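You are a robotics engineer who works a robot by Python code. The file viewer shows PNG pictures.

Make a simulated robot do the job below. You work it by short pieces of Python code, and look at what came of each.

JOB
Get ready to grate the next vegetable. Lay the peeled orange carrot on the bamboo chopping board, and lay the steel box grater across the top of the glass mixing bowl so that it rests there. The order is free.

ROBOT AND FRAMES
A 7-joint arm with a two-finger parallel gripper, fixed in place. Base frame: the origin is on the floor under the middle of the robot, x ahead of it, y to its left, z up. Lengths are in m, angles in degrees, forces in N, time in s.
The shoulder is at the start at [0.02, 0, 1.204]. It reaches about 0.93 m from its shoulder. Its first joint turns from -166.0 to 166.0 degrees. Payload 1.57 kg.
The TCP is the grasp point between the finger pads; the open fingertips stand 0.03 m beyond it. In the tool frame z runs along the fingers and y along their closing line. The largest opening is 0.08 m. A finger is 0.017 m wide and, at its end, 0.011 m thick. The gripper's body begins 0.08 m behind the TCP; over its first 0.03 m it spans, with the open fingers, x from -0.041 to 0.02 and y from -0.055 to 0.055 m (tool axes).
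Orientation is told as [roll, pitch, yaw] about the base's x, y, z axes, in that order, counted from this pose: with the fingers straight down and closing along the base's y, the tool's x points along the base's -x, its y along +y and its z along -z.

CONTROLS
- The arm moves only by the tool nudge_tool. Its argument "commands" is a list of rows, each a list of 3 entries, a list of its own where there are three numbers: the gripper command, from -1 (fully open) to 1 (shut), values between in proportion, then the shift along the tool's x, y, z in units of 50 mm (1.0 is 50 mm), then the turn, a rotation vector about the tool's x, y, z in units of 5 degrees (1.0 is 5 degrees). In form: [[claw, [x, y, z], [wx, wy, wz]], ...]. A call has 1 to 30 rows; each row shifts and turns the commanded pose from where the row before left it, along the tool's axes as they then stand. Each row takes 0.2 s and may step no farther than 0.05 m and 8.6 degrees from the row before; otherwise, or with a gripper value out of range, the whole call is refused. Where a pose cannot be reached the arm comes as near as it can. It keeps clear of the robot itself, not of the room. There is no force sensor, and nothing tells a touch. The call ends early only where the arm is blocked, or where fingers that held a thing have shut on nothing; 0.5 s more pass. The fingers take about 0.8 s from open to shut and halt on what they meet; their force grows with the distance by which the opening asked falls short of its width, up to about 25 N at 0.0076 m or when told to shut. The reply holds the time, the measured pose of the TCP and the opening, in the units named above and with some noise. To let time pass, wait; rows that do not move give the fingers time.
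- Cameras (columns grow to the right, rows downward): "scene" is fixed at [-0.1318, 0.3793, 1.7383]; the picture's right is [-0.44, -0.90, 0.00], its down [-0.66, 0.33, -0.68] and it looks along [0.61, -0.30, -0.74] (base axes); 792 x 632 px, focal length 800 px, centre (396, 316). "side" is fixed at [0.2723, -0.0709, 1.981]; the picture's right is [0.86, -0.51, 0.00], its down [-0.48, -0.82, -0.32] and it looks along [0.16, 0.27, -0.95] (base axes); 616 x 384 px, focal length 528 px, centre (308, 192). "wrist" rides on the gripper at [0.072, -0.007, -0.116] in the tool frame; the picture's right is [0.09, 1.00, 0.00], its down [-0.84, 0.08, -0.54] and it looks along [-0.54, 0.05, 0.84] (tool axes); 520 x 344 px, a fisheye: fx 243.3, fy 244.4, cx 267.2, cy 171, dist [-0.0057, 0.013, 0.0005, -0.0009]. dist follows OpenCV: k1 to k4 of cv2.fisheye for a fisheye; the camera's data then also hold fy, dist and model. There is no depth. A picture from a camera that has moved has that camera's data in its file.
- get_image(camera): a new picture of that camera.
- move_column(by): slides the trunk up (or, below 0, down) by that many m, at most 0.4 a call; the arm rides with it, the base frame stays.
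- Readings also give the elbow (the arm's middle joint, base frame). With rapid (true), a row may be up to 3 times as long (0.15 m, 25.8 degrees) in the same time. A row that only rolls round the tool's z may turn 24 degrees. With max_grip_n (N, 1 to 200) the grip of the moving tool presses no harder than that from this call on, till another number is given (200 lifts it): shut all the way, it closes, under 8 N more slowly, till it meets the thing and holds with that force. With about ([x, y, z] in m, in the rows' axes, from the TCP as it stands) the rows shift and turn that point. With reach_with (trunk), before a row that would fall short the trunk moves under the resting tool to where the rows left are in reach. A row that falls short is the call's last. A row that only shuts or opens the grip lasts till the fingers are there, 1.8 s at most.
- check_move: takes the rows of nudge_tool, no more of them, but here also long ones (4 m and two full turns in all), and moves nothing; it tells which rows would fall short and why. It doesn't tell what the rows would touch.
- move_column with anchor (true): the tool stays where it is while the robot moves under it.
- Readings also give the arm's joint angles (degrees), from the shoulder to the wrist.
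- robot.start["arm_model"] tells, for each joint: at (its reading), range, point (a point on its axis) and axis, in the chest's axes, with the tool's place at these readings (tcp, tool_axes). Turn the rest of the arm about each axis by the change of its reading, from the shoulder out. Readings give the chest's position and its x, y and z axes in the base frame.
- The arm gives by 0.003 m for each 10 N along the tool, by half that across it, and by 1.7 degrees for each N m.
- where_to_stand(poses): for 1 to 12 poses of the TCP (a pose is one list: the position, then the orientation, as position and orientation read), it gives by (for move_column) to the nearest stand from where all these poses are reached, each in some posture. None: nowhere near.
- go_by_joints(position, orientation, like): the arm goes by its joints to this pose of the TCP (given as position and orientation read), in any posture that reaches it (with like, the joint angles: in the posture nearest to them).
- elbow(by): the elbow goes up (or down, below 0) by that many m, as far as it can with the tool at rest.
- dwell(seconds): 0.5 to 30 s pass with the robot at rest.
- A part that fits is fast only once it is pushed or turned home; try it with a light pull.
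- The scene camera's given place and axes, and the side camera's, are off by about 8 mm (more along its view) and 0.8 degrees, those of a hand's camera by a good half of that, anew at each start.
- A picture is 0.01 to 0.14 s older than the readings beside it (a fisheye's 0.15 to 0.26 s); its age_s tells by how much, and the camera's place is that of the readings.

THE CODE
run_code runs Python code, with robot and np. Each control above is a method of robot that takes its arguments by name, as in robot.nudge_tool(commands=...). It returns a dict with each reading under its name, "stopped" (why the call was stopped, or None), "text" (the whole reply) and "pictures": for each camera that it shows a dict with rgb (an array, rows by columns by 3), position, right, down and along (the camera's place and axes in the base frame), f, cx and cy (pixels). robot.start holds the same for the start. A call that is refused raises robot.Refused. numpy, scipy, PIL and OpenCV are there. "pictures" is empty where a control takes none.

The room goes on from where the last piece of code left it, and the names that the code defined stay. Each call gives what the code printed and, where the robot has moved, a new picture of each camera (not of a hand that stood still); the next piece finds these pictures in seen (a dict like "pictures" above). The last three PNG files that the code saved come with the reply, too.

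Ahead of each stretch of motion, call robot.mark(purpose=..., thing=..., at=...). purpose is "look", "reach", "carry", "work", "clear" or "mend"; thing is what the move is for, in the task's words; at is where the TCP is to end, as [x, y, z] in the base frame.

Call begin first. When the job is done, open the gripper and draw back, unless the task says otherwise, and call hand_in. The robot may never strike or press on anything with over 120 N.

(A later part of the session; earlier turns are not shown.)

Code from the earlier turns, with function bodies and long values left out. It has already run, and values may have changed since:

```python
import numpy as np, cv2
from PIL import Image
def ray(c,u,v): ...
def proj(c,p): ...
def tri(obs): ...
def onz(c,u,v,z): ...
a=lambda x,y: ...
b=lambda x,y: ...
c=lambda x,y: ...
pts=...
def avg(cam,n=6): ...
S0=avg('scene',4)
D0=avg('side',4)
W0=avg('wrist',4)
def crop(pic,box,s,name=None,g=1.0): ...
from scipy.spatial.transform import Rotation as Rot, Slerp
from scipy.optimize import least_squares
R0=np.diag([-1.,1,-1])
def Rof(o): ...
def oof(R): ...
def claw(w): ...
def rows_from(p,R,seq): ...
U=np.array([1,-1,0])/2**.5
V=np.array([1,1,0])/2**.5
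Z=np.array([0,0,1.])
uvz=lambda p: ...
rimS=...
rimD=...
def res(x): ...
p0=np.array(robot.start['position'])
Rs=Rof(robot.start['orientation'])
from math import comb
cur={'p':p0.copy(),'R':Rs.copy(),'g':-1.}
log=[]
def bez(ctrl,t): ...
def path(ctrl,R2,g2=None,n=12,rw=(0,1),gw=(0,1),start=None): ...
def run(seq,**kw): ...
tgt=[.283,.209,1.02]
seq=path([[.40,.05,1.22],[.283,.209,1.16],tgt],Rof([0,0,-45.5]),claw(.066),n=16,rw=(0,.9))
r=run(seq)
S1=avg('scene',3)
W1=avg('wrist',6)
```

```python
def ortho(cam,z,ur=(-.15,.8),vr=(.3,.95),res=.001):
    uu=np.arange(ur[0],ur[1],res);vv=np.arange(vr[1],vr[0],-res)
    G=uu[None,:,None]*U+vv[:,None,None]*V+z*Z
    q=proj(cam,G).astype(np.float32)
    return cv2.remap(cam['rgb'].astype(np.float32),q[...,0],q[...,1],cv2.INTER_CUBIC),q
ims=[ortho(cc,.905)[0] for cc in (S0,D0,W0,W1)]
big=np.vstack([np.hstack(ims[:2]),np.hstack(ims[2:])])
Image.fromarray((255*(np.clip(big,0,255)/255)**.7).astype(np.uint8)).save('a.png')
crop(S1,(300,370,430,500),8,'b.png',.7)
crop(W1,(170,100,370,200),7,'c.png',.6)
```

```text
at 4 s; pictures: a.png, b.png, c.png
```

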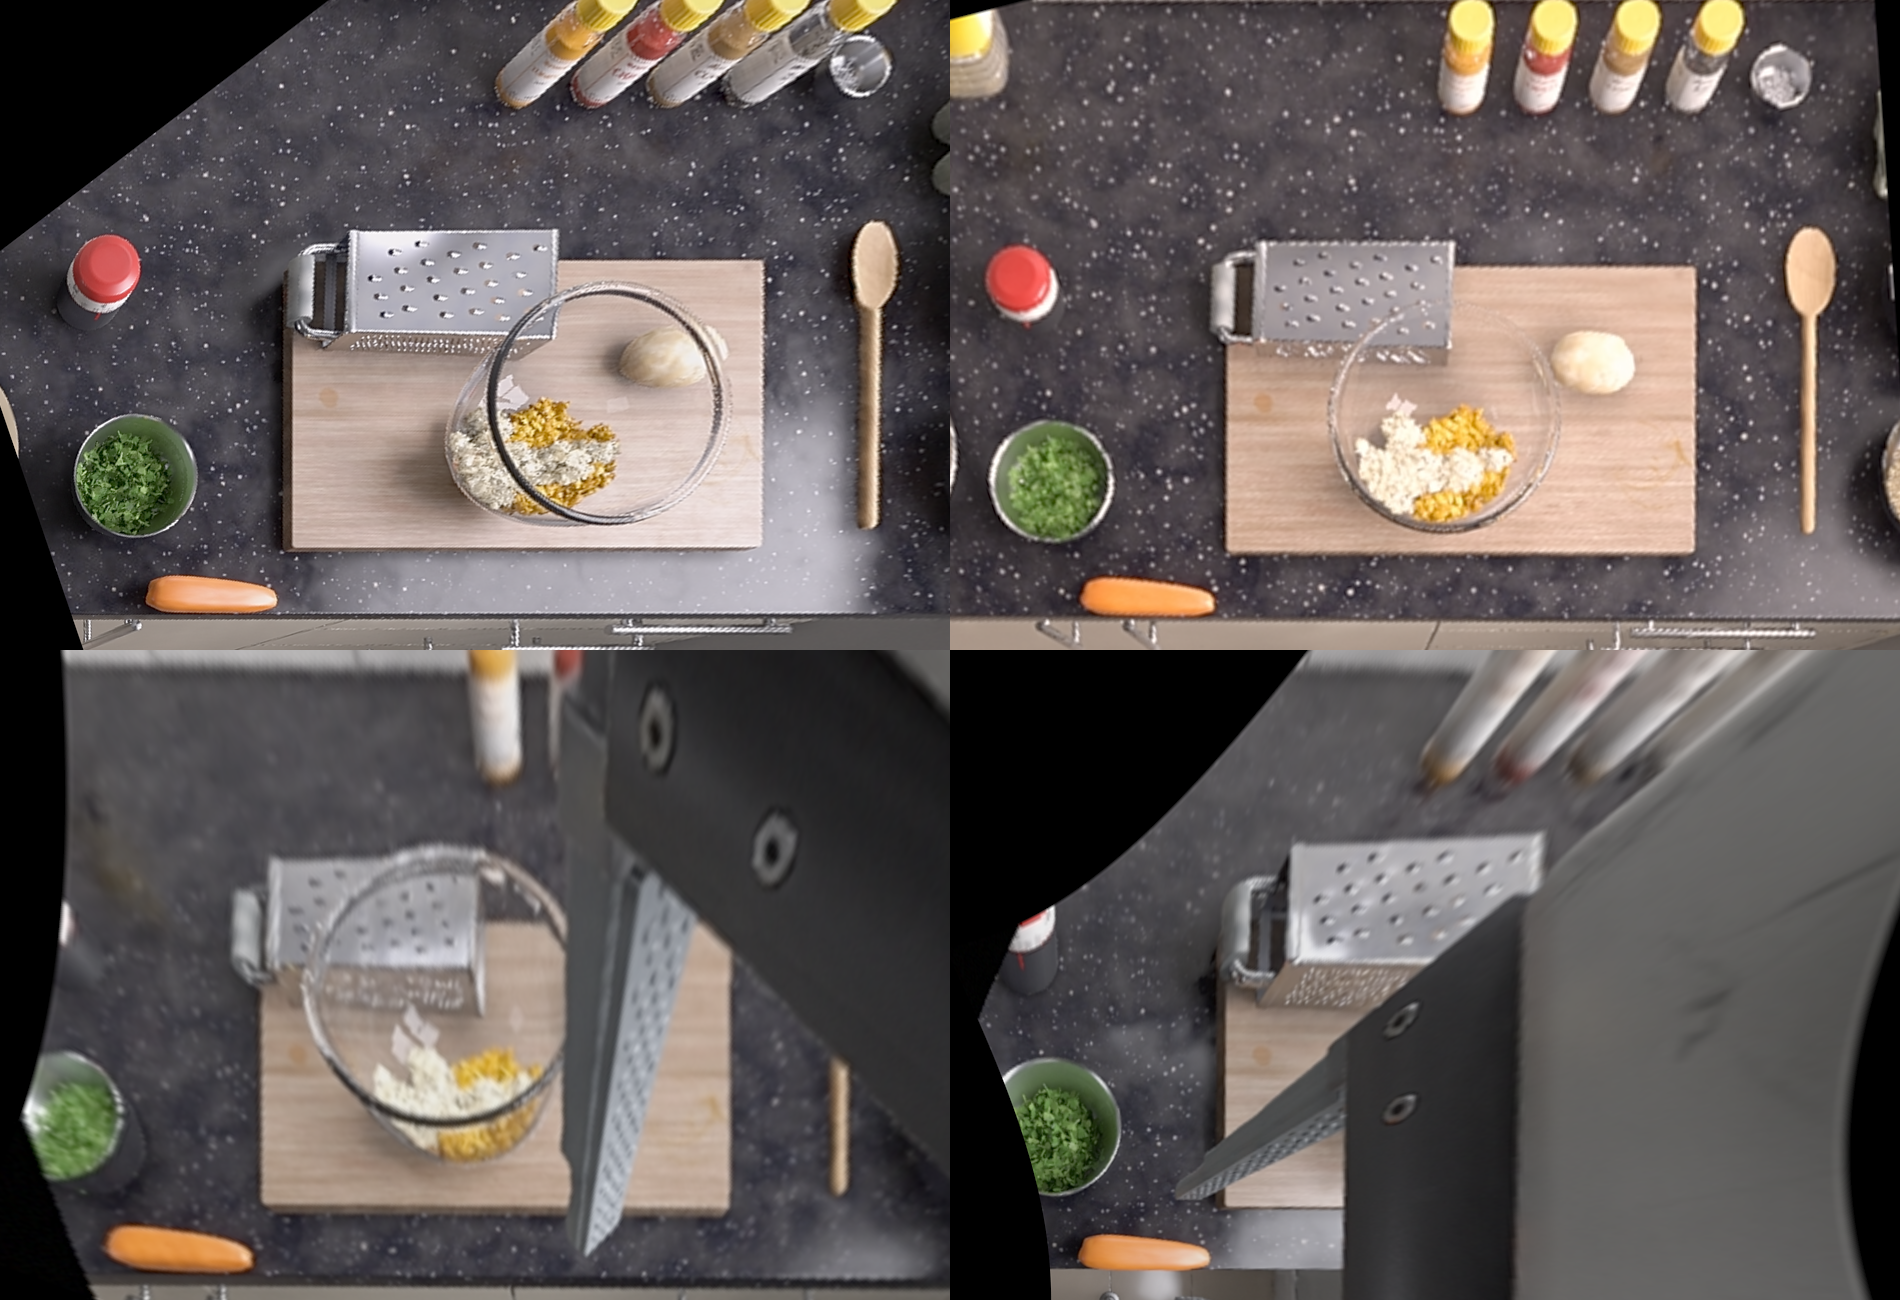

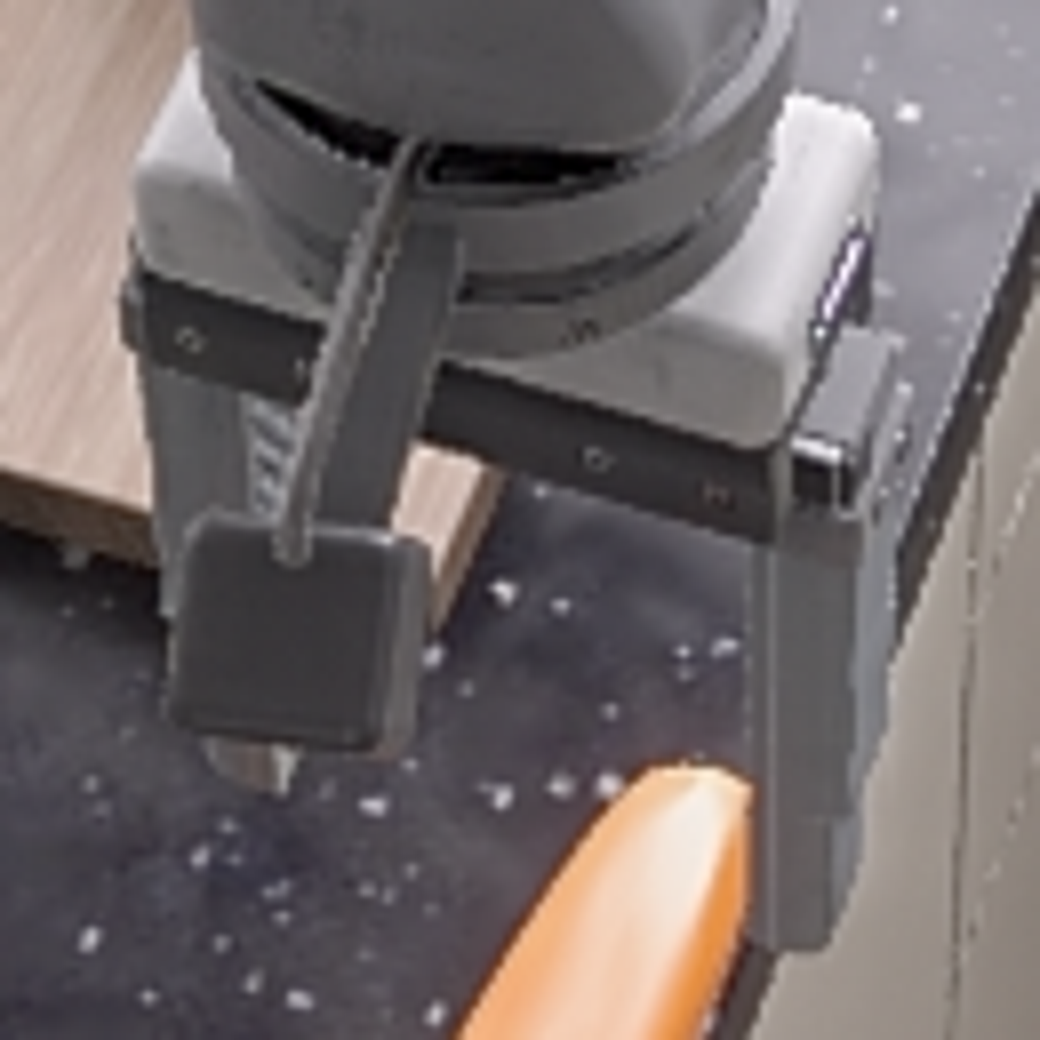

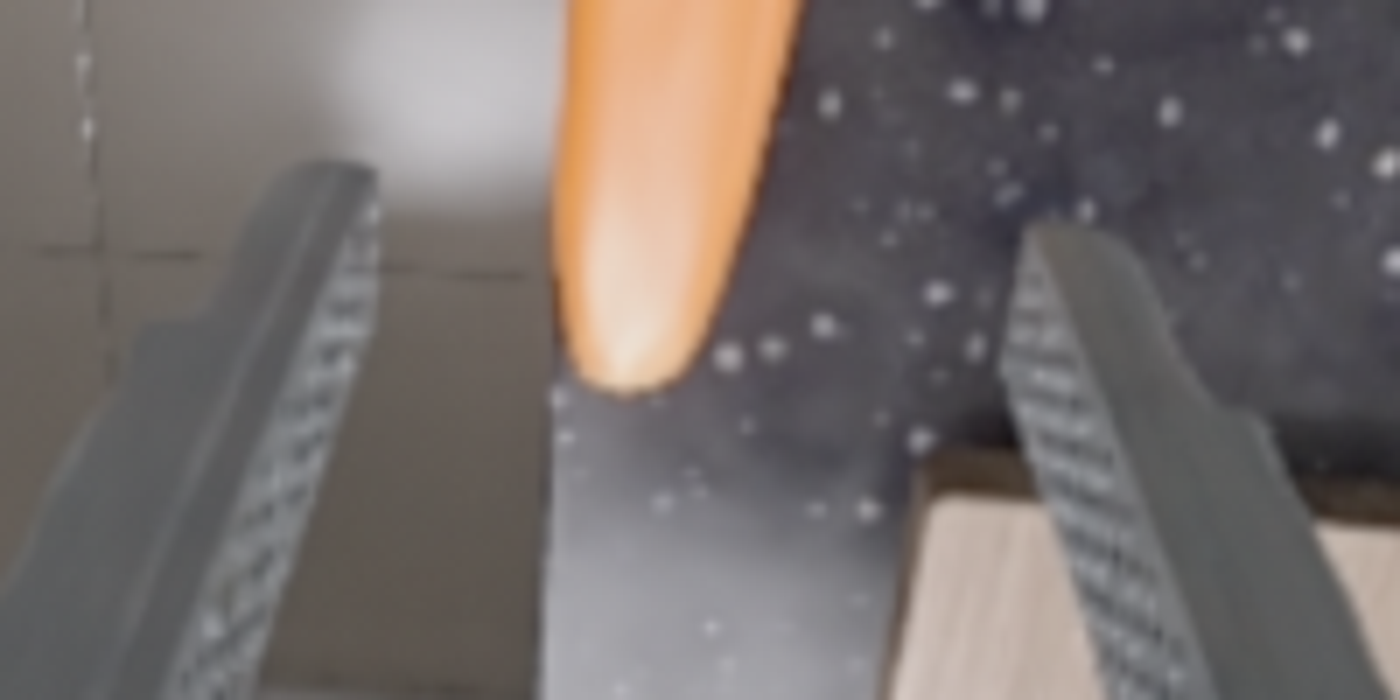

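```python
def corr(cam,x):
    c2=dict(cam);A=np.array([cam['right'],cam['down'],cam['along']]).T
    u_,_,vt=np.linalg.svd(A);A=u_@vt
    c2['position']=cam['position']+A@x[:3];A=A@Rot.from_rotvec(x[3:6]).as_matrix()
    c2['right'],c2['down'],c2['along']=A.T;return c2
def hp(im,s=1.5):
    g=im.mean(2).astype(np.float32);return cv2.GaussianBlur(g,(0,0),s)-cv2.GaussianBlur(g,(0,0),7)
def match(c1,c2,z,h=20,sr=24,th=.6,s=1.5,step=25):
    i1,_=ortho(c1,z);i2,_=ortho(c2,z);g1,g2=hp(i1,s),hp(i2,s);out=[]
    m=cv2.medianBlur(np.clip(i1.max(2),0,255).astype(np.uint8),9)
    for y in range(h+5,650-h-5,step):
        for x in range(h+sr,950-h-sr,step):
            mm=m[y-h:y+h+1,x-h:x+h+1]
            if mm.max()>125 or mm.min()<6 or y+h>612: continue
            if 250-h<x<770+h and 220-h<y<560+h: continue
            y0=max(0,y-h-sr)
            Rr=cv2.matchTemplate(g2[y0:y+h+sr+1,x-h-sr:x+h+sr+1],g1[y-h:y+h+1,x-h:x+h+1],cv2.TM_CCOEFF_NORMED)
            _,mx,_,(j,i)=cv2.minMaxLoc(Rr)
            if mx<th or i in(0,Rr.shape[0]-1) or j in(0,Rr.shape[1]-1): continue
            dx=.5*(Rr[i,j-1]-Rr[i,j+1])/(Rr[i,j-1]-2*mx+Rr[i,j+1]);dy=.5*(Rr[i-1,j]-Rr[i+1,j])/(Rr[i-1,j]-2*mx+Rr[i+1,j])
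            x2=x-sr+j+dx;y2=y0+h+i+dy
            f=lambda x,y:(-.15+x*.001)*U+(.95-y*.001)*V+z*Z
            out.append(np.r_[proj(c1,f(x,y)),proj(c2,f(x2,y2)),x,y,x2-x,y2-y,mx])
    out=np.array(out)
    M,inl=cv2.estimateAffine2D(out[:,4:6].copy(),out[:,4:6]+out[:,6:8],ransacReprojThreshold=2.)
    out=out[inl[:,0]>0];print(len(inl),len(out),out[:,6:8].mean(0).round(1),out[:,6:8].std(0).round(1))
    return out
cams={'S':S0,'D':D0,'W0':W0,'W1':W1}
pairs=[('S','D',match(S0,D0,.905,step=45)),('S','W1',match(S0,W1,.905)),('D','W1',match(D0,W1,.905)),('D','W0',match(D0,W0,.905,s=2.5,sr=30))]
cp=lambda x0,y0,s:(lambda x,y:(x0+x/s-.5,y0+y/s-.5))
f0,f1,f2,f3=cp(560,0,6),cp(300,370,8),cp(170,100,7),cp(0,0,2.5)
# tool pose from mean wrist-camera data
print(Rs.T@(W0['position']-p0), Rof(log[0]['orientation']).T@(W1['position']-np.array(log[0]['position'])))
T0=(p0,Rs);T1=(np.array(log[0]['position']),Rof(log[0]['orientation']))
tips=[('S',T0,(-1,-.04),f0(495,738)),('S',T0,(1,-.04),f0(548,778)),('S',T0,(1,.04),f0(200,890)),('S',T1,(1,-.0326),f1(750,945)),('S',T1,(1,.0326),f1(285,793)),
('W1',T1,(1,-.0326),f2(376,172)),('W1',T1,(-1,-.0326),f2(377,318)),('W1',T1,(1,.0326),f2(1028,226)),('W1',T1,(-1,.0326),f2(1002,368))]
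scr=[('W1',T1,-2,f3(401,622)),('W1',T1,-1,f3(529,640)),('W1',T1,1,f3(853,657)),('W1',T1,2,f3(963,652)),('S',T0,2,f0(403,332)),('S',T0,1,f0(476,310)),('S',T0,-1,f0(646,262)),('S',T0,-2,f0(712,243)),('S',T1,2,f1(190,338)),('S',T1,-1,f1(597,459)),('S',T1,-2,f1(718,493))]
def build(x):
    C={'S':corr(cams['S'],x[0:6]),'D':corr(cams['D'],x[6:12])}
    for i,k in enumerate([k for k in cams if k[0]=='W']): C[k]=corr(cams[k],x[12:18]+x[23+6*i:29+6*i])
    return C
def bres(x,show=False):
    C=build(x);r=[]
    for k1,k2,m in pairs:
        e=np.array([proj(C[k2],onz(C[k1],q[0],q[1],x[18]))-q[2:4] for q in m]);r+=list(e.ravel()/.5)
        if show: print(k1,k2,e.std(0).round(2),e.mean(0).round(2))
    for k,T,(sx,y),uv in tips:
        e=proj(C[k],T[0]+T[1]@[sx*.008,y,.03])-uv;r+=list(e/1.5)
        if show: print('tip',k,e.round(1))
    for k,T,i,uv in scr:
        e=proj(C[k],T[0]+T[1]@[x[19],np.sign(i)*x[19+abs(i)],x[22]])-uv;r+=list(e/(1. if k=='S' else 2.))
        if show: print('scr',k,e.round(1))
    sg=np.r_[[.005,.005,.008],[np.radians(.5)]*3]
    r+=list(x[0:6]/sg)+list(x[6:12]/sg)+list(x[12:18]/(sg*.55))+[(x[19]-.02)/.001]
    r+=list((x[23:].reshape(-1,6)/np.r_[[.0005]*3,[.0015]*3]).ravel())
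    return np.array(r)
x0=np.r_[np.zeros(18),.905,.02,.02,.035,-.085,np.zeros(12)]
sol=least_squares(bres,x0,loss='soft_l1',x_scale=.01);X=sol.x;bres(X,True)
print(X[:18].reshape(3,6).round(4),X[18:23].round(4),np.sqrt(np.diag(np.linalg.inv(sol.jac.T@sol.jac)))[18])
C=build(X)
for k,v in pts.items():
    v2=[(C[n],q[1]) for n,q in zip(('S','D','W0'),v)]
    p,e=tri(v2);print(k,uvz(p),e)
```

```text
61 59 [-3.7  5.3] [1.1 1.1]
59 43 [-13.1  16.4] [2.3 4. ]
102 68 [-12.4  13.9] [3.6 4.5]
127 76 [-7.5 12.9] [0.9 2.9]
[ 0.07380936 -0.00747083 -0.116829  ] [ 0.07276714 -0.00584146 -0.11586316]
S D [0.09 0.1 ] [ 0.01 -0.01]
S W1 [0.19 0.23] [0.   0.01]
D W1 [0.18 0.18] [-0.01 -0.  ]
D W0 [0.17 0.19] [ 0. -0.]
tip S [-1.2 -1.3]
tip S [-1.4 -0.8]
tip S [ 0.1 -1.6]
tip S [-1.  -1.8]
tip S [-0.1 -0.6]
tip W1 [ 0.8 -0.7]
tip W1 [ 0.3 -1.3]
tip W1 [-0.4 -0.1]
tip W1 [-0.7 -0.7]
scr W1 [-1.2 -0.1]
scr W1 [-1.2  0.1]
scr W1 [-0.5 -0. ]
scr W1 [0.2 0.4]
scr S [ 0.3 -0.1]
scr S [-0.1  0.2]
scr S [-0.3  0.4]
scr S [0.1 0.4]
scr S [0.3 0. ]
scr S [-0.3 -0.2]
scr S [-0.5 -0. ]
[[-0.0007  0.0071 -0.0053 -0.0017  0.0046 -0.003 ]
 [ 0.0013  0.0024 -0.0029 -0.0005 -0.0088 -0.0011]
 [-0.0013  0.0051 -0.0099 -0.0058 -0.005  -0.0041]] [ 0.9072  0.0196  0.0182  0.0331 -0.0878] 0.0016532037467286006
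board near-left [0.1218 0.3899 0.9235] [array([-0.6, -0.6]), array([-0.1,  0. ]), array([-0.2, -0.4])]
board near-right [0.58   0.3904 0.9195] [array([0.1, 1.4]), array([-0.6,  0.8]), array([0. , 1.8])]
board far-right [0.5808 0.6695 0.9209] [array([-0., -0.]), array([-0.,  0.])]
gr top far wide [0.3396 0.672  0.9646] [array([-0.2, -0.1]), array([-0. ,  0.1])]
gr top near wide [0.3355 0.5708 0.9682] [array([-0.6, -0.5]), array([-0.6,  0.4]), array([-0.3,  0.2])]
gr top far handle [0.1533 0.6743 0.9605] [array([-0. , -1.2]), array([ 0.1, -0.6]), array([-0.2, -0.9])]
gr top near handle [0.1523 0.581  0.957 ] [array([0.1, 0.7]), array([0.5, 0.1]), array([0.3, 0.1])]
gr bottom near wide [0.3365 0.5709 0.9276] [array([-0.7, -0.4]), array([-0.5,  0.5]), array([-0.2,  0.3])]
stain [0.1557 0.5353 0.9232] [array([0.3, 0.6]), array([-0.3,  0.3]), array([0. , 0.7])]
handle mid [0.1182 0.6295 0.9421] [array([0. , 0.5]), array([-0. ,  0.3]), array([0.1, 0.4])]
carrot tip [0.1065 0.3401 0.9151] [array([1.1, 1. ]), array([-0.3,  0.6]), array([0.5, 1.5])]
carrot thick [-0.0187  0.3437  0.9324] [array([ 1.5, -0.5]), array([-0.1, -1.7]), array([-0.6, -0.8])]
red lid [-0.0728  0.6392  0.9655] [array([-1.7, -0.7]), array([-0.1,  0.9])]
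at 4 s; pictures: none, as the robot has not moved
```

```python
for k in C:
    im,_=ortho(C[k],.922,(-.05,.115),(.3,.385),.0005)
    m=((im[...,0]-im[...,2])>70)|(im[...,0]>200)
    n,lab,st,ce=cv2.connectedComponentsWithStats(m.astype(np.uint8));m=lab==1+np.argmax(st[1:,4])
    ys,xs=np.nonzero(m);uu=-.05+xs*.0005;vv=.385-ys*.0005
    w,ev=np.linalg.eigh(np.cov(uu,vv));wd=m.sum(0)*.0005
    print(k,uu.mean().round(4),vv.mean().round(4),uu.min(),uu.max(),np.degrees(np.arctan(ev[1,1]/ev[0,1])).round(1),wd[::20].round(3),(-.05+.0005*(wd**2@np.arange(len(wd)))/(wd**2).sum()).round(4))
def res(x):
    return [np.linalg.norm(onz(cc,*q,x[2])[:2]-x[:2])-x[3] for cc,L in((C['S'],rimS),(C['D'],rimD)) for q in L]
r=least_squares(res,[.6,.1,1.02,.1]);print(r.x,uvz(r.x[:3]),np.round(r.fun,4))
```

```text
S 0.0411 0.3437 -0.019500000000000003 0.1065 -3.1 [0.    0.    0.    0.    0.028 0.034 0.036 0.036 0.035 0.034 0.034 0.032
 0.031 0.029 0.026 0.02  0.   ] 0.0388
D 0.0408 0.3432 -0.022500000000000003 0.109 -3.8 [0.    0.    0.    0.018 0.032 0.037 0.038 0.038 0.037 0.036 0.035 0.034
 0.032 0.031 0.029 0.024 0.   ] 0.0384
W0 0.0385 0.3442 -0.0285 0.1115 -6.4 [0.    0.    0.    0.03  0.036 0.04  0.04  0.04  0.039 0.038 0.038 0.036
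 0.034 0.032 0.03  0.025 0.014] 0.0361
W1 0.0402 0.3431 -0.019500000000000003 0.1055 -2.9 [0.    0.    0.    0.    0.029 0.034 0.034 0.034 0.034 0.032 0.032 0.03
 0.029 0.027 0.024 0.018 0.   ] 0.0375
[0.57404366 0.11198716 1.02679763 0.09946504] [0.3267 0.4851 1.0268] [-0.0007 -0.0025 -0.0015 -0.001  -0.0017 -0.0006  0.0004 -0.0005  0.0009
 -0.0003 -0.0015 -0.0022 -0.0017 -0.0006 -0.     -0.0006  0.0005  0.0027
  0.0029  0.0003 -0.0011 -0.0008  0.0008  0.0031  0.0034  0.0031 -0.0004
  0.    ]
at 4 s; pictures: none, as the robot has not moved
```

```python
P3=lambda u,v,z:u*U+v*V+z*Z
g=P3(.038,.3436,.9435)
robot.mark(purpose='reach',thing='peeled orange carrot',at=g.tolist())
seq=path([g+.05*Z,g],Rof([0,0,-48]),claw(.058),n=6,rw=(0,.6))
r=run(seq)
W2=avg('wrist',4);crop(W2,(0,0,520,344),2.5,'a.png',.8)
```

```text
t: 5.2
position: [0.2691, 0.2176, 0.943]
orientation: [0.1, 0.1, -47.9]
width: 0.0594
joint angles: [-34.4, 32.1, 7.0, 134.8, -15.2, 13.9, 103.0]
elbow: [0.1969, 0.1292, 1.4901]
joints allow a turn about the tool's z of: [150.0, -330.0]
trunk travel left (down, up): [-0.384, 0.096]
chest position: [-0.0001, -0.0023, 1.2047]
chest axes: [[1.0, 0.0, 0.0], [0.0, 1.0, 0.0], [0.0, 0.0, 1.0]]
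aim [0.2698 0.2161 0.9435] [  0.   0. -48.] uvz [0.0364 0.3441 0.943 ]
at 5 s; pictures: scene, wrist, side, a.png
```

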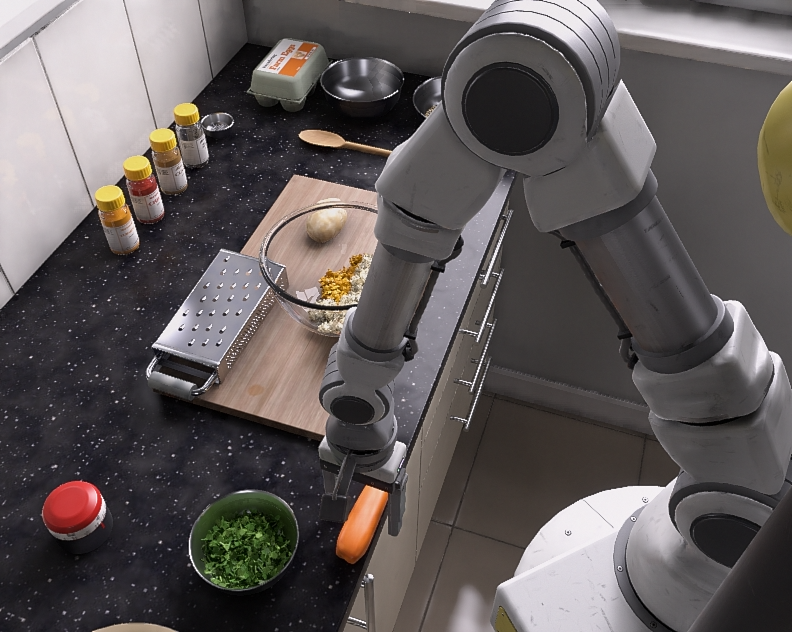

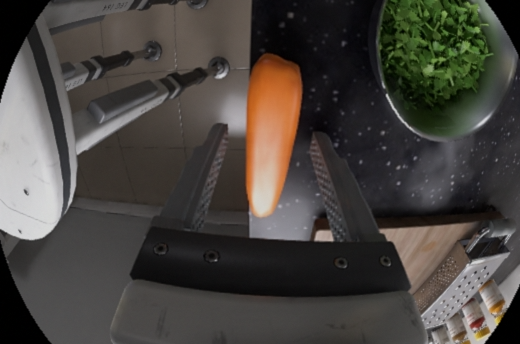

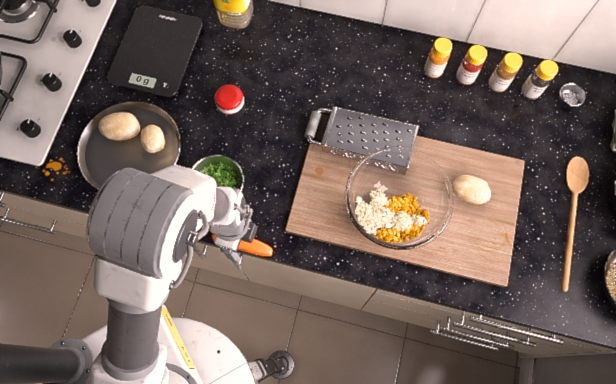

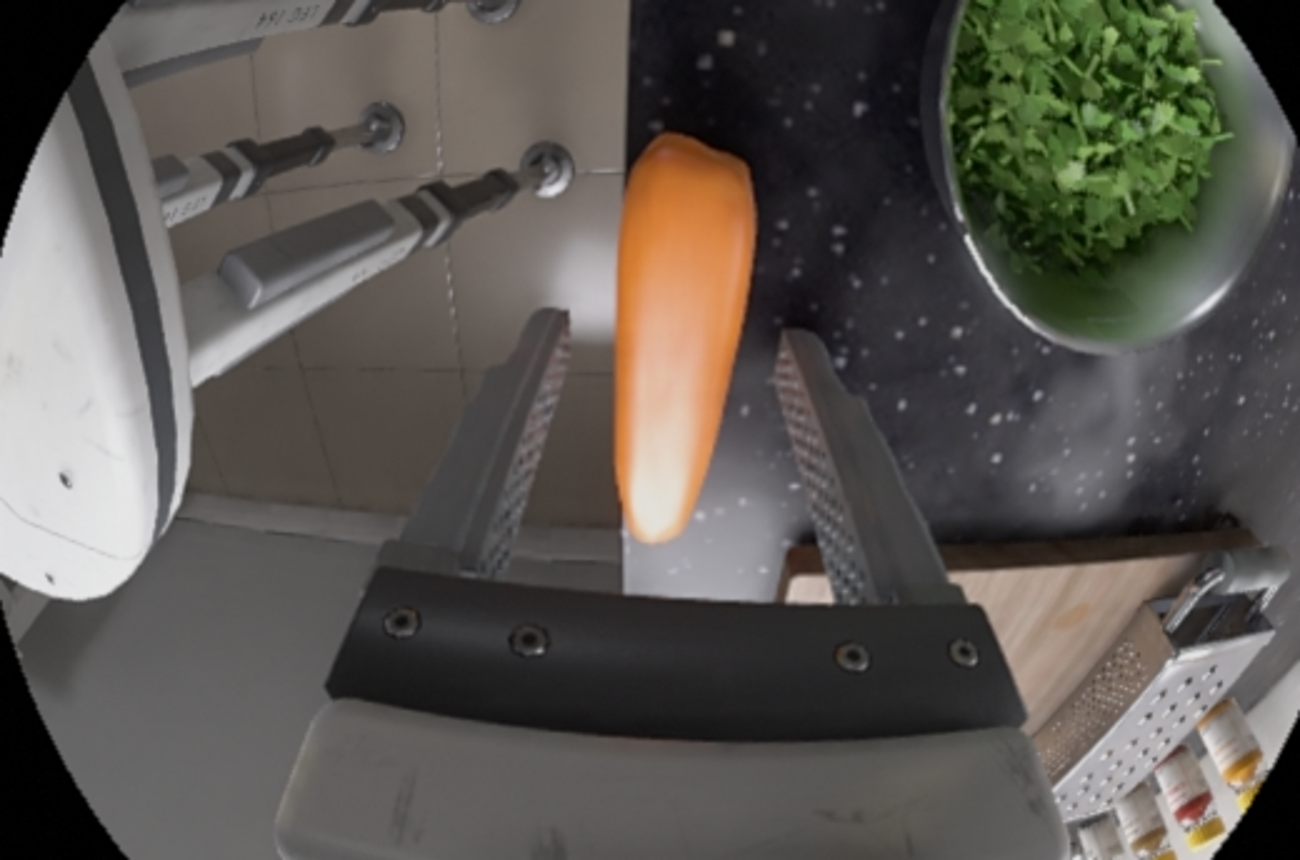

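```python
r=robot.nudge_tool(commands=[[1,[0,0,0],[0,0,0]]],max_grip_n=15);cur['g']=1.;print(r['text'])
T2=((np.array(r['position'])+np.array(log[-1]['position']))/2,Rof(r['orientation']))
cams['W2']=W2;W2c=corr(W2,X[12:18])
pairs+=[('S','W2',match(C['S'],W2c,X[18],sr=10)),('W1','W2',match(C['W1'],W2c,X[18],sr=10,th=.75))]
sol=least_squares(bres,np.r_[X,np.zeros(6)],loss='soft_l1',x_scale=.01);X=sol.x;C=build(X)
print(X[:18].reshape(3,6).round(4),X[18:23].round(4),np.sqrt(np.diag(np.linalg.inv(sol.jac.T@sol.jac)))[18],X[23:].round(4))
```

```text
t: 6.8
position: [0.2691, 0.2175, 0.9428]
orientation: [0.1, 0.1, -47.9]
width: 0.0298
joint angles: [-34.4, 32.1, 7.0, 134.8, -15.2, 13.8, 103.0]
elbow: [0.1969, 0.1292, 1.4901]
joints allow a turn about the tool's z of: [150.0, -330.0]
trunk travel left (down, up): [-0.384, 0.096]
chest position: [-0.0001, -0.0023, 1.2047]
chest axes: [[1.0, 0.0, 0.0], [0.0, 1.0, 0.0], [0.0, 0.0, 1.0]]
16 16 [-0.7 -0.6] [0.1 0.3]
21 11 [ 0.5 -3.7] [1.8 3.5]
[[ 0.0002  0.0069 -0.0056 -0.0019  0.0037 -0.0032]
 [ 0.0013  0.0032 -0.0026  0.0004 -0.0089 -0.0016]
 [-0.0015  0.0051 -0.0098 -0.0064 -0.0051 -0.0046]] [ 0.9072  0.0196  0.0182  0.0331 -0.0878] 0.001612215010672334 [ 0.0003  0.0001  0.0001  0.      0.0004  0.0001 -0.     -0.     -0.0001
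  0.0005  0.0002 -0.0003 -0.0003  0.      0.     -0.001  -0.0011 -0.0001]
at 7 s; pictures: scene, wrist, side
```

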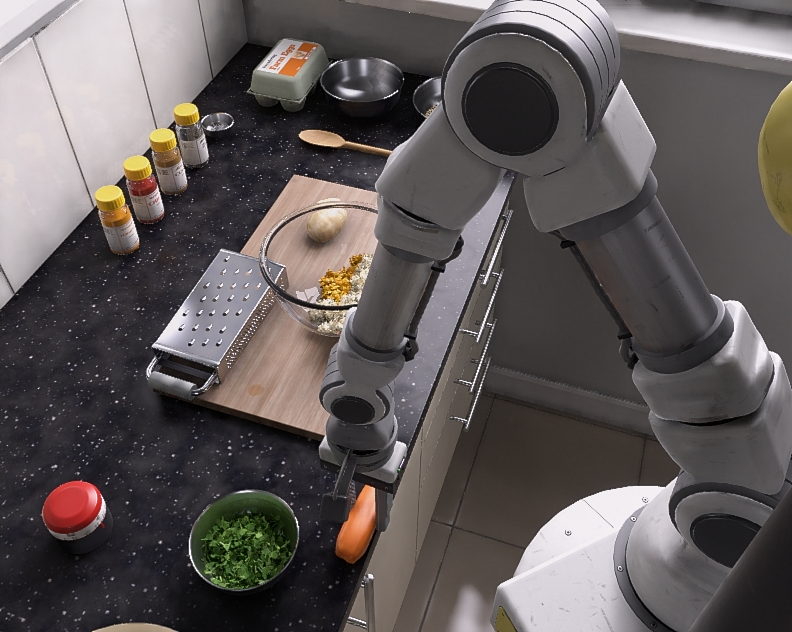

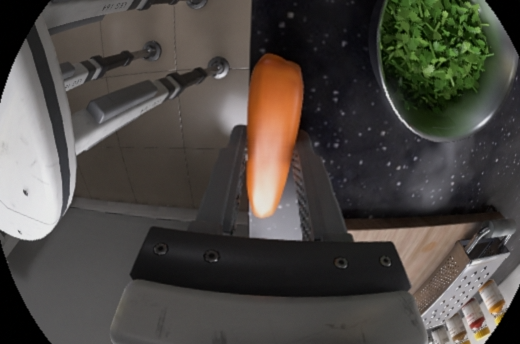

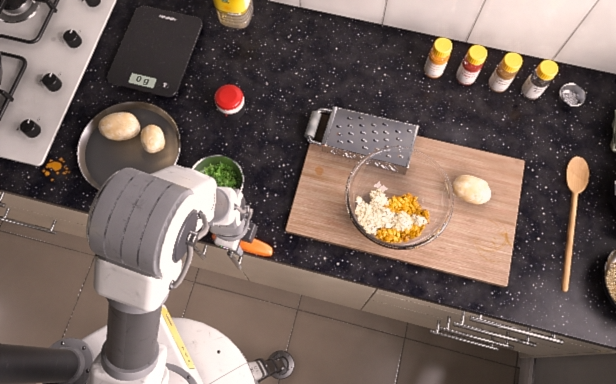

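```python
print([tri([(C['S'],a(783,1015)),(C['W1'],f2(922,452))])[0],tri([(C['S'],a(785,994)),(C['W1'],f2(935,494))])[0]])
g=P3(.171,.468,.9585)
seq=path([cur['p']+.09*Z,g+.075*Z,g],Rof([0,0,43]),1,n=20,rw=(.08,.85))
print(robot.check_move(commands=rows_from(cur['p'],cur['R'],seq))['text'])
robot.mark(purpose='carry',thing='peeled orange carrot',at=g.tolist())
r=run(seq)
W3=avg('wrist',5);S3=avg('scene',3);D3=avg('side',3);crop(W3,(0,0,520,344),2.5,'a.png',.8);crop(S3,(200,280,400,470),5,'b.png',.8)
```

```text
[array([0.35469413, 0.19280312, 0.92129322]), array([0.37811051, 0.18244872, 0.89529   ])]
every row is in reach
t: 10.9
position: [0.4521, 0.2109, 0.9589]
orientation: [-0.2, -0.1, 43.0]
width: 0.0298
joint angles: [-1.7, 46.8, 32.3, 104.8, -37.9, 39.6, 13.0]
elbow: [0.3004, 0.027, 1.4268]
joints allow a turn about the tool's z of: [240.0, -200.0]
trunk travel left (down, up): [-0.384, 0.096]
chest position: [-0.0002, -0.0024, 1.2046]
chest axes: [[1.0, 0.0, 0.0001], [0.0, 1.0, 0.0001], [-0.0001, -0.0001, 1.0]]
aim [0.4518 0.21   0.9585] [ 0.  0. 43.] uvz [0.1706 0.4688 0.9589]
at 11 s; pictures: scene, wrist, side, a.png, b.png
```

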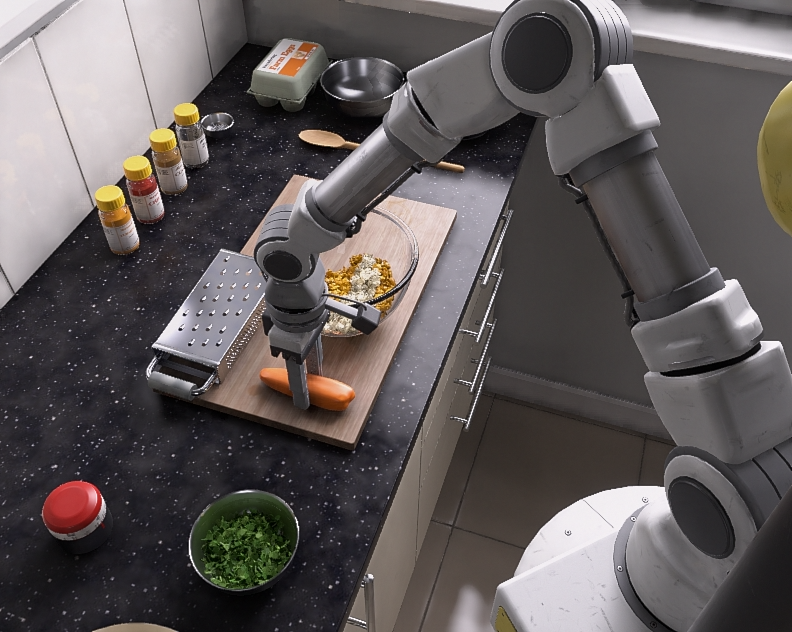

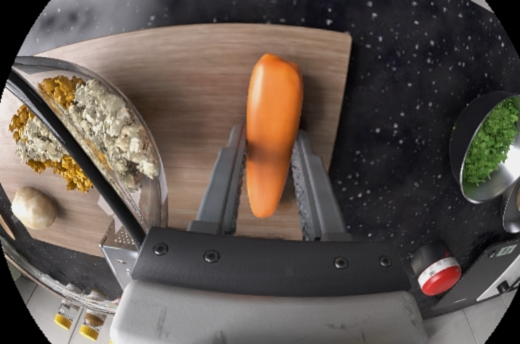

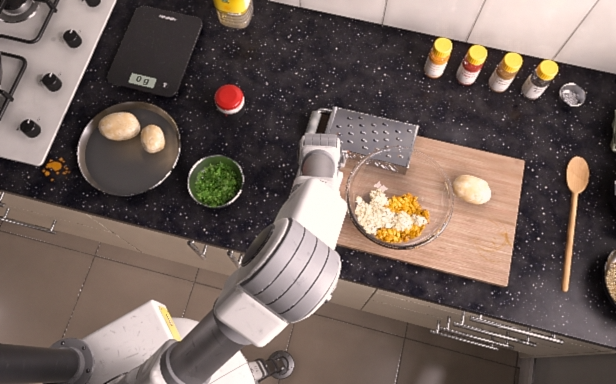

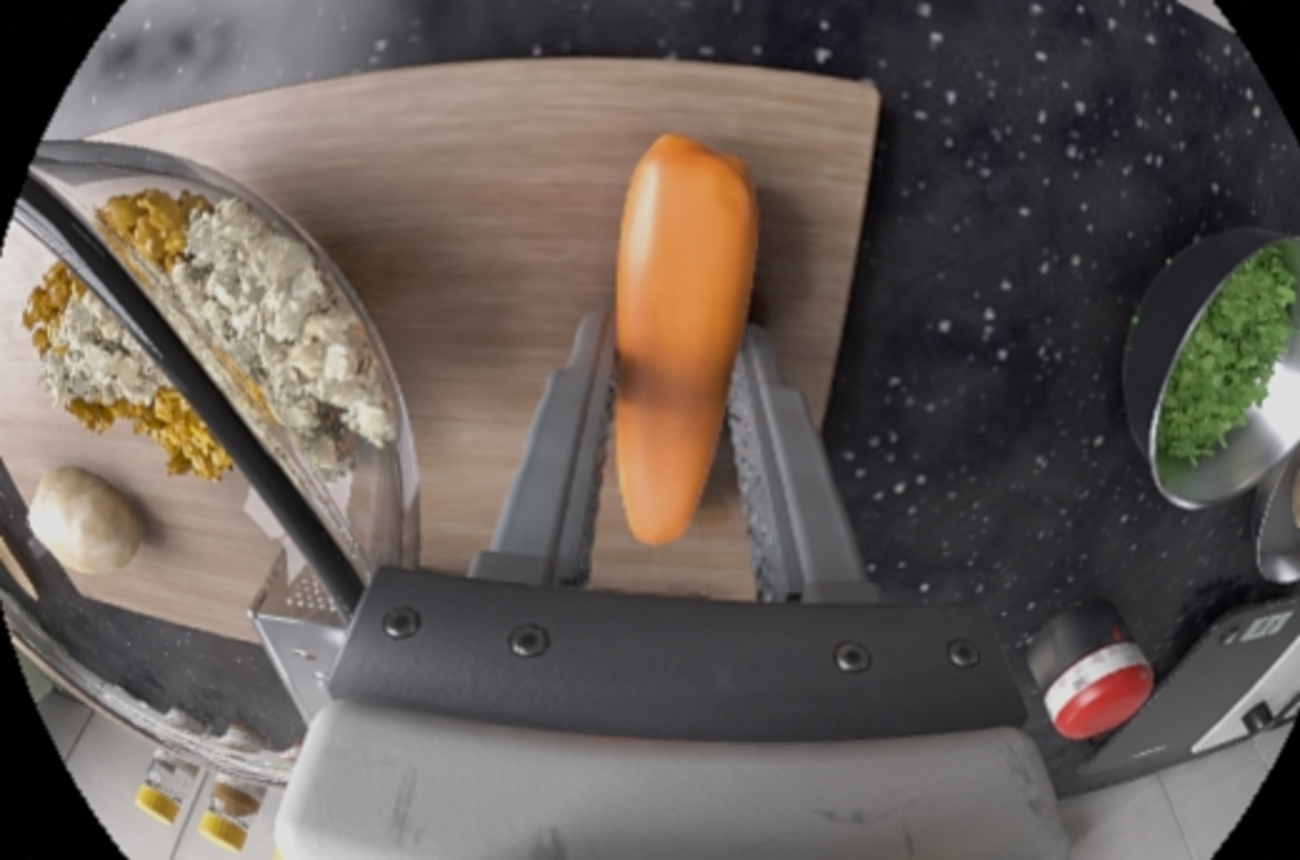

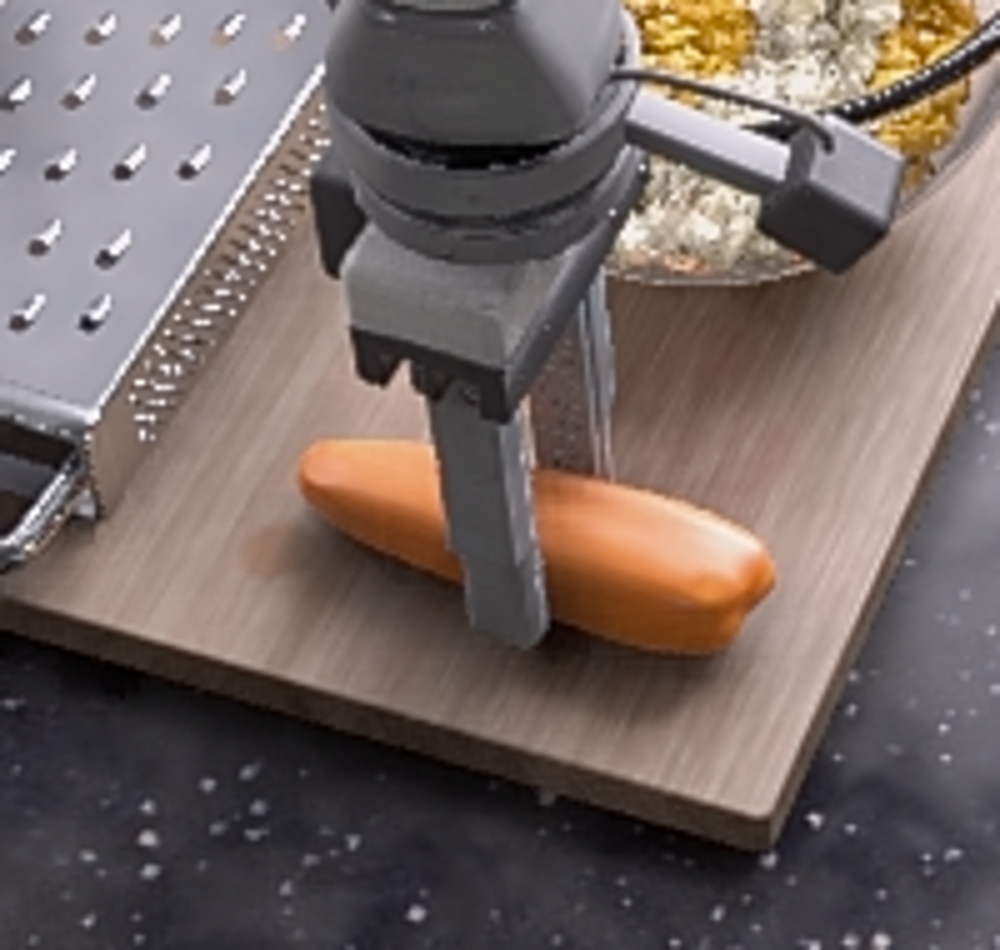

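```python
up=P3(.163,.478,1.015)
robot.mark(purpose='clear',thing='peeled orange carrot',at=up.tolist())
st=dict(cur);st['g']=claw(.046)
h=P3(.118,.627,1.012)
full=path([cur['p']+.085*Z,P3(.15,.50,1.05),h+.03*Z,h],Rof([0,0,45]),claw(.035),n=13,rw=(.25,1),gw=(.4,.9),start=st)
k=5
robot.mark(purpose='clear',thing='peeled orange carrot',at=cur['p'].tolist())
r=run([(cur['p'],cur['R'],claw(.046))])
robot.mark(purpose='reach',thing='steel box grater',at=P3(.118,.627,.958).tolist())
print([uvz(q[0]) for q in full])
r=run(full)
W4=avg('wrist',6);S4=avg('scene',3);D4=avg('side',3);crop(W4,(0,0,520,344),2.5,'a.png',.7);crop(S4,(100,220,400,470),4,'b.png',.8)
```

```text
t: 11.5
position: [0.4523, 0.2105, 0.9591]
orientation: [-0.2, -0.1, 43.0]
width: 0.0455
joint angles: [-1.8, 46.9, 32.1, 104.9, -38.0, 39.4, 13.1]
elbow: [0.3004, 0.027, 1.4268]
joints allow a turn about the tool's z of: [240.0, -200.0]
trunk travel left (down, up): [-0.384, 0.096]
chest position: [-0.0001, -0.0023, 1.2045]
chest axes: [[1.0, 0.0, 0.0], [0.0, 1.0, 0.0], [0.0, 0.0, 1.0]]
aim [0.452  0.2105 0.9587] [-0.1 -0.  43. ] uvz [0.171  0.4687 0.9591]
[array([0.1708, 0.4684, 0.9624]), array([0.1705, 0.4688, 0.9736]), array([0.1692, 0.4713, 0.9919]), array([0.165 , 0.4801, 1.0139]), array([0.1581, 0.4971, 1.0292]), array([0.1503, 0.5187, 1.0367]), array([0.1427, 0.5415, 1.0391]), array([0.1355, 0.5646, 1.0384]), array([0.1288, 0.5875, 1.035 ]), array([0.1231, 0.6077, 1.0293]), array([0.1196, 0.6209, 1.0222]), array([0.1181, 0.6265, 1.015 ]), array([0.118, 0.627, 1.012])]
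t: 14.4
position: [0.528, 0.3602, 1.0107]
orientation: [0.3, 0.4, 45.0]
width: 0.0356
joint angles: [-17.5, 60.0, 35.3, 65.6, -33.5, 64.4, 8.2]
elbow: [0.3273, 0.1175, 1.362]
joints allow a turn about the tool's z of: [200.0, -190.0]
trunk travel left (down, up): [-0.384, 0.096]
chest position: [-0.0001, -0.0023, 1.2045]
chest axes: [[1.0, 0.0, 0.0], [0.0, 1.0, 0.0], [0.0, 0.0, 1.0]]
aim [0.5268 0.3599 1.012 ] [ 0.  0. 45.] uvz [0.1187 0.6281 1.0107]
at 14 s; pictures: scene, wrist, side, a.png, b.png
```

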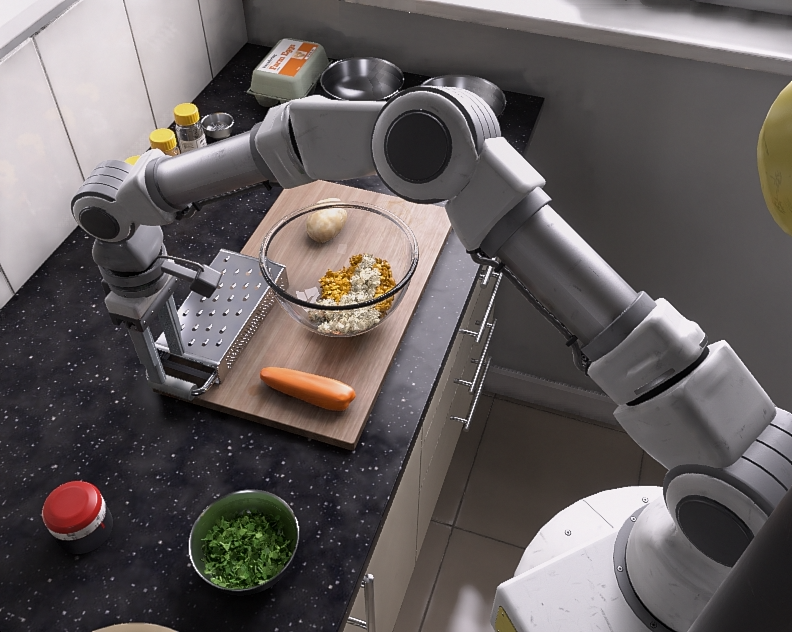

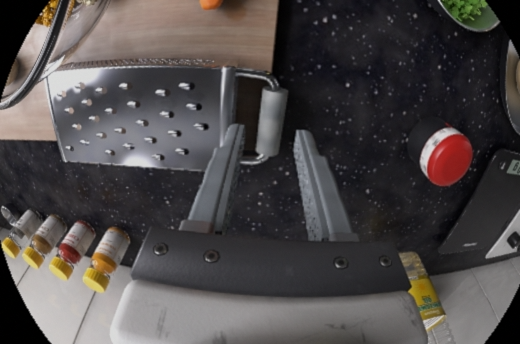

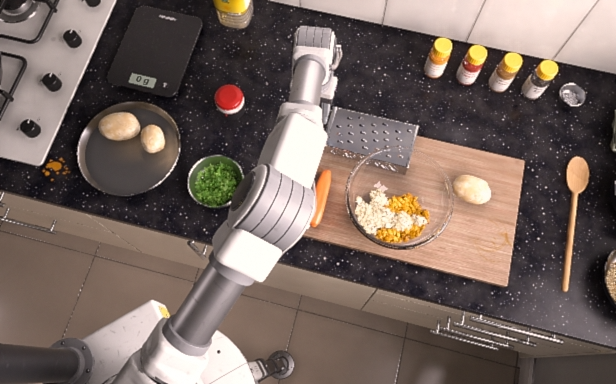

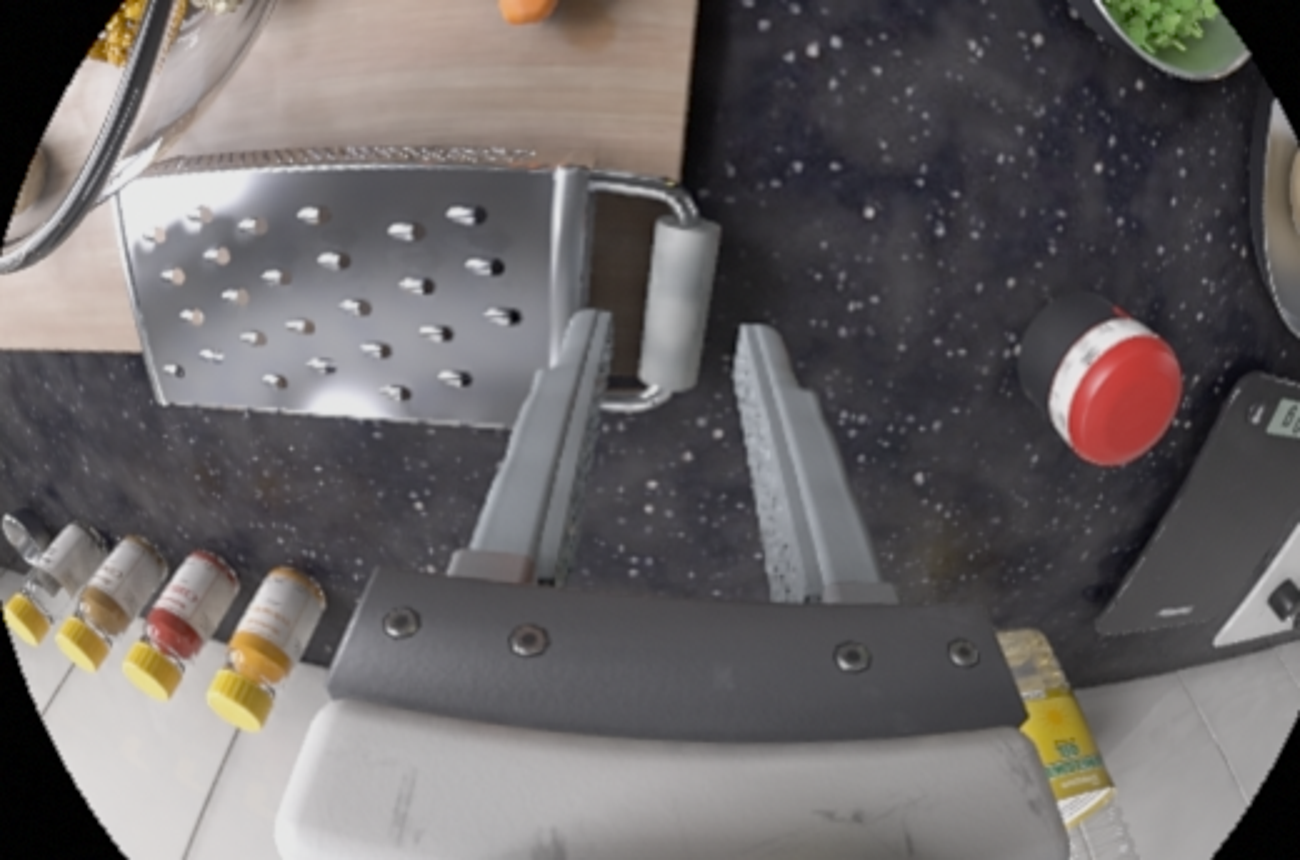

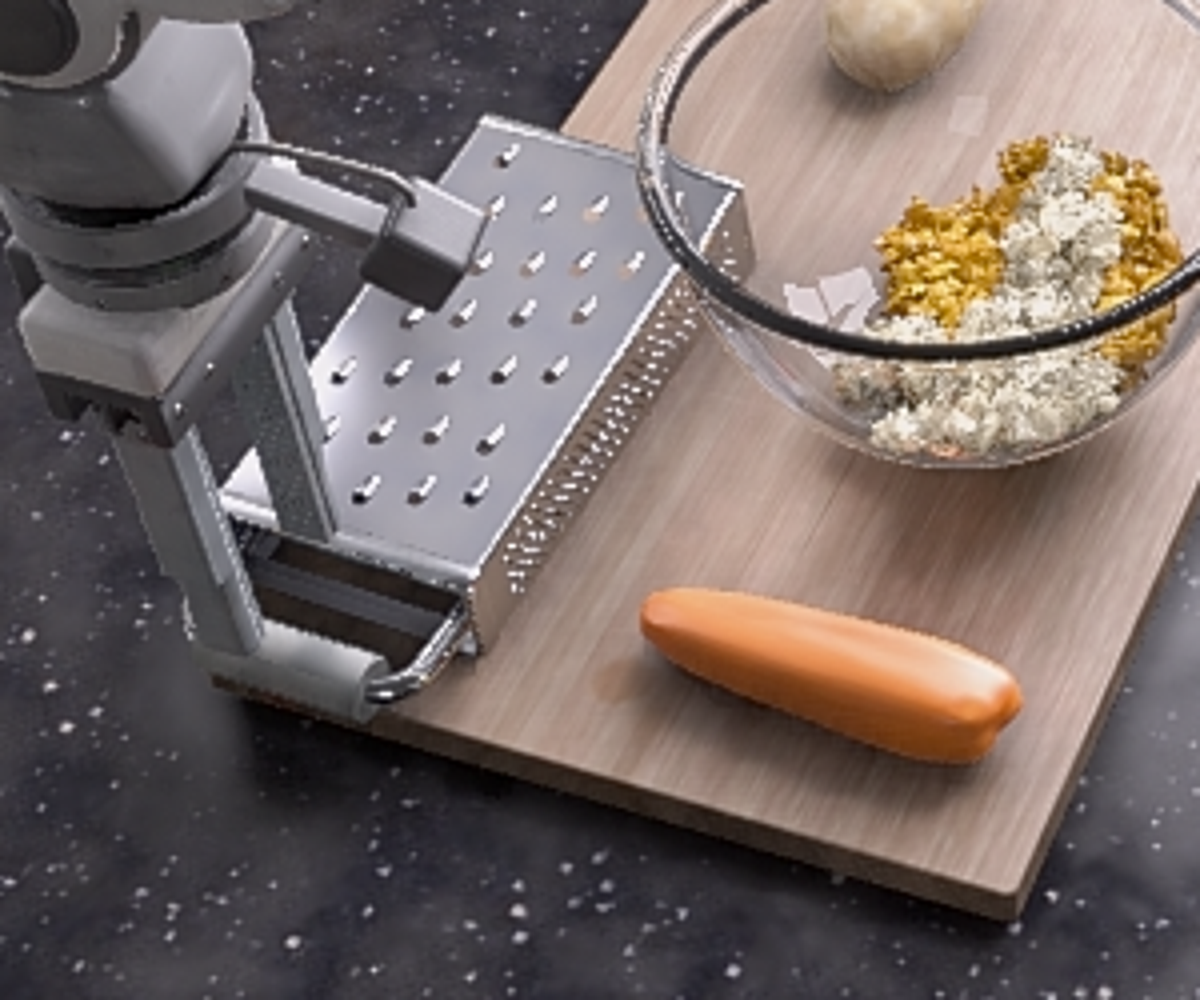

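```python
cams['W3']=W3;cams['W4']=W4
pairs=[p for p in pairs if p[:2]!=('W1','W2')]
for k in('W3','W4'):
    cc=corr(cams[k],X[12:18])
    pairs+=[('S',k,match(C['S'],cc,X[18],sr=10,step=35)),('D',k,match(C['D'],cc,X[18],sr=10,step=35))]
sol=least_squares(bres,np.r_[X,np.zeros(12)],loss='soft_l1',x_scale=.01);X=sol.x;C=build(X);bres(X,True)
print(X[:18].reshape(3,6).round(4),X[18:23].round(4),np.sqrt(np.diag(np.linalg.inv(sol.jac.T@sol.jac)))[18],X[23:].reshape(-1,6).round(4))
crop(W4,(180,50,340,180),8,'a.png',.7)
crop(W4,(0,0,160,180),7,'b.png',.8)
crop(W3,(0,40,190,330),4,'c.png',.8)
```

```text
25 20 [ 1.5 -0.6] [3.2 2.7]
29 22 [ 2.5 -0.9] [1.4 3.1]
48 47 [ 0.9 -4. ] [0.8 1.9]
57 56 [ 0.8 -3.4] [0.7 1.8]
S D [0.1 0.1] [-0.   -0.02]
S W1 [0.2  0.22] [-0.02  0.  ]
D W1 [0.19 0.18] [0.01 0.  ]
D W0 [0.16 0.19] [0. 0.]
S W2 [0.09 0.07] [-0.03  0.01]
S W3 [0.15 0.14] [-0.04 -0.01]
D W3 [0.52 0.37] [0.19 0.07]
S W4 [0.17 0.1 ] [-0.  0.]
D W4 [0.18 0.18] [-0.01 -0.02]
tip S [-1.9 -0.9]
tip S [-2.1 -0.4]
tip S [-0.4 -1.3]
tip S [-0.5 -2.2]
tip S [ 0.5 -0.9]
tip W1 [ 0.6 -0.1]
tip W1 [ 0.3 -0.8]
tip W1 [-1.2  0.4]
tip W1 [-1.4 -0.4]
scr W1 [-2.4 -0.1]
scr W1 [-2.4  0. ]
scr W1 [-1.5  0.1]
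scr W1 [-0.4  0.5]
scr S [ 0.3 -0. ]
scr S [-0.1  0.3]
scr S [-0.3  0.5]
scr S [0.1 0.5]
scr S [ 0.5 -0.1]
scr S [-0.1 -0.4]
scr S [-0.3 -0.2]
[[-0.0011  0.0075 -0.0078 -0.0011  0.0048 -0.002 ]
 [ 0.001   0.0006 -0.0061 -0.0014 -0.0085 -0.0001]
 [-0.0007  0.0049 -0.0114 -0.0054 -0.0069 -0.0029]] [ 0.9073  0.0205  0.0182  0.0332 -0.0889] 0.0012933136455945112 [[ 0.0001  0.0001  0.0001 -0.001   0.0002  0.    ]
 [-0.0004  0.      0.     -0.0005  0.0003 -0.0007]
 [-0.0001  0.0002  0.0007 -0.0003 -0.0014  0.0004]
 [-0.0003  0.0001 -0.0025  0.0002  0.0031 -0.0052]
 [ 0.0011 -0.0005 -0.0001  0.0013 -0.0024  0.006 ]]
at 14 s; pictures: a.png, b.png, c.png
```

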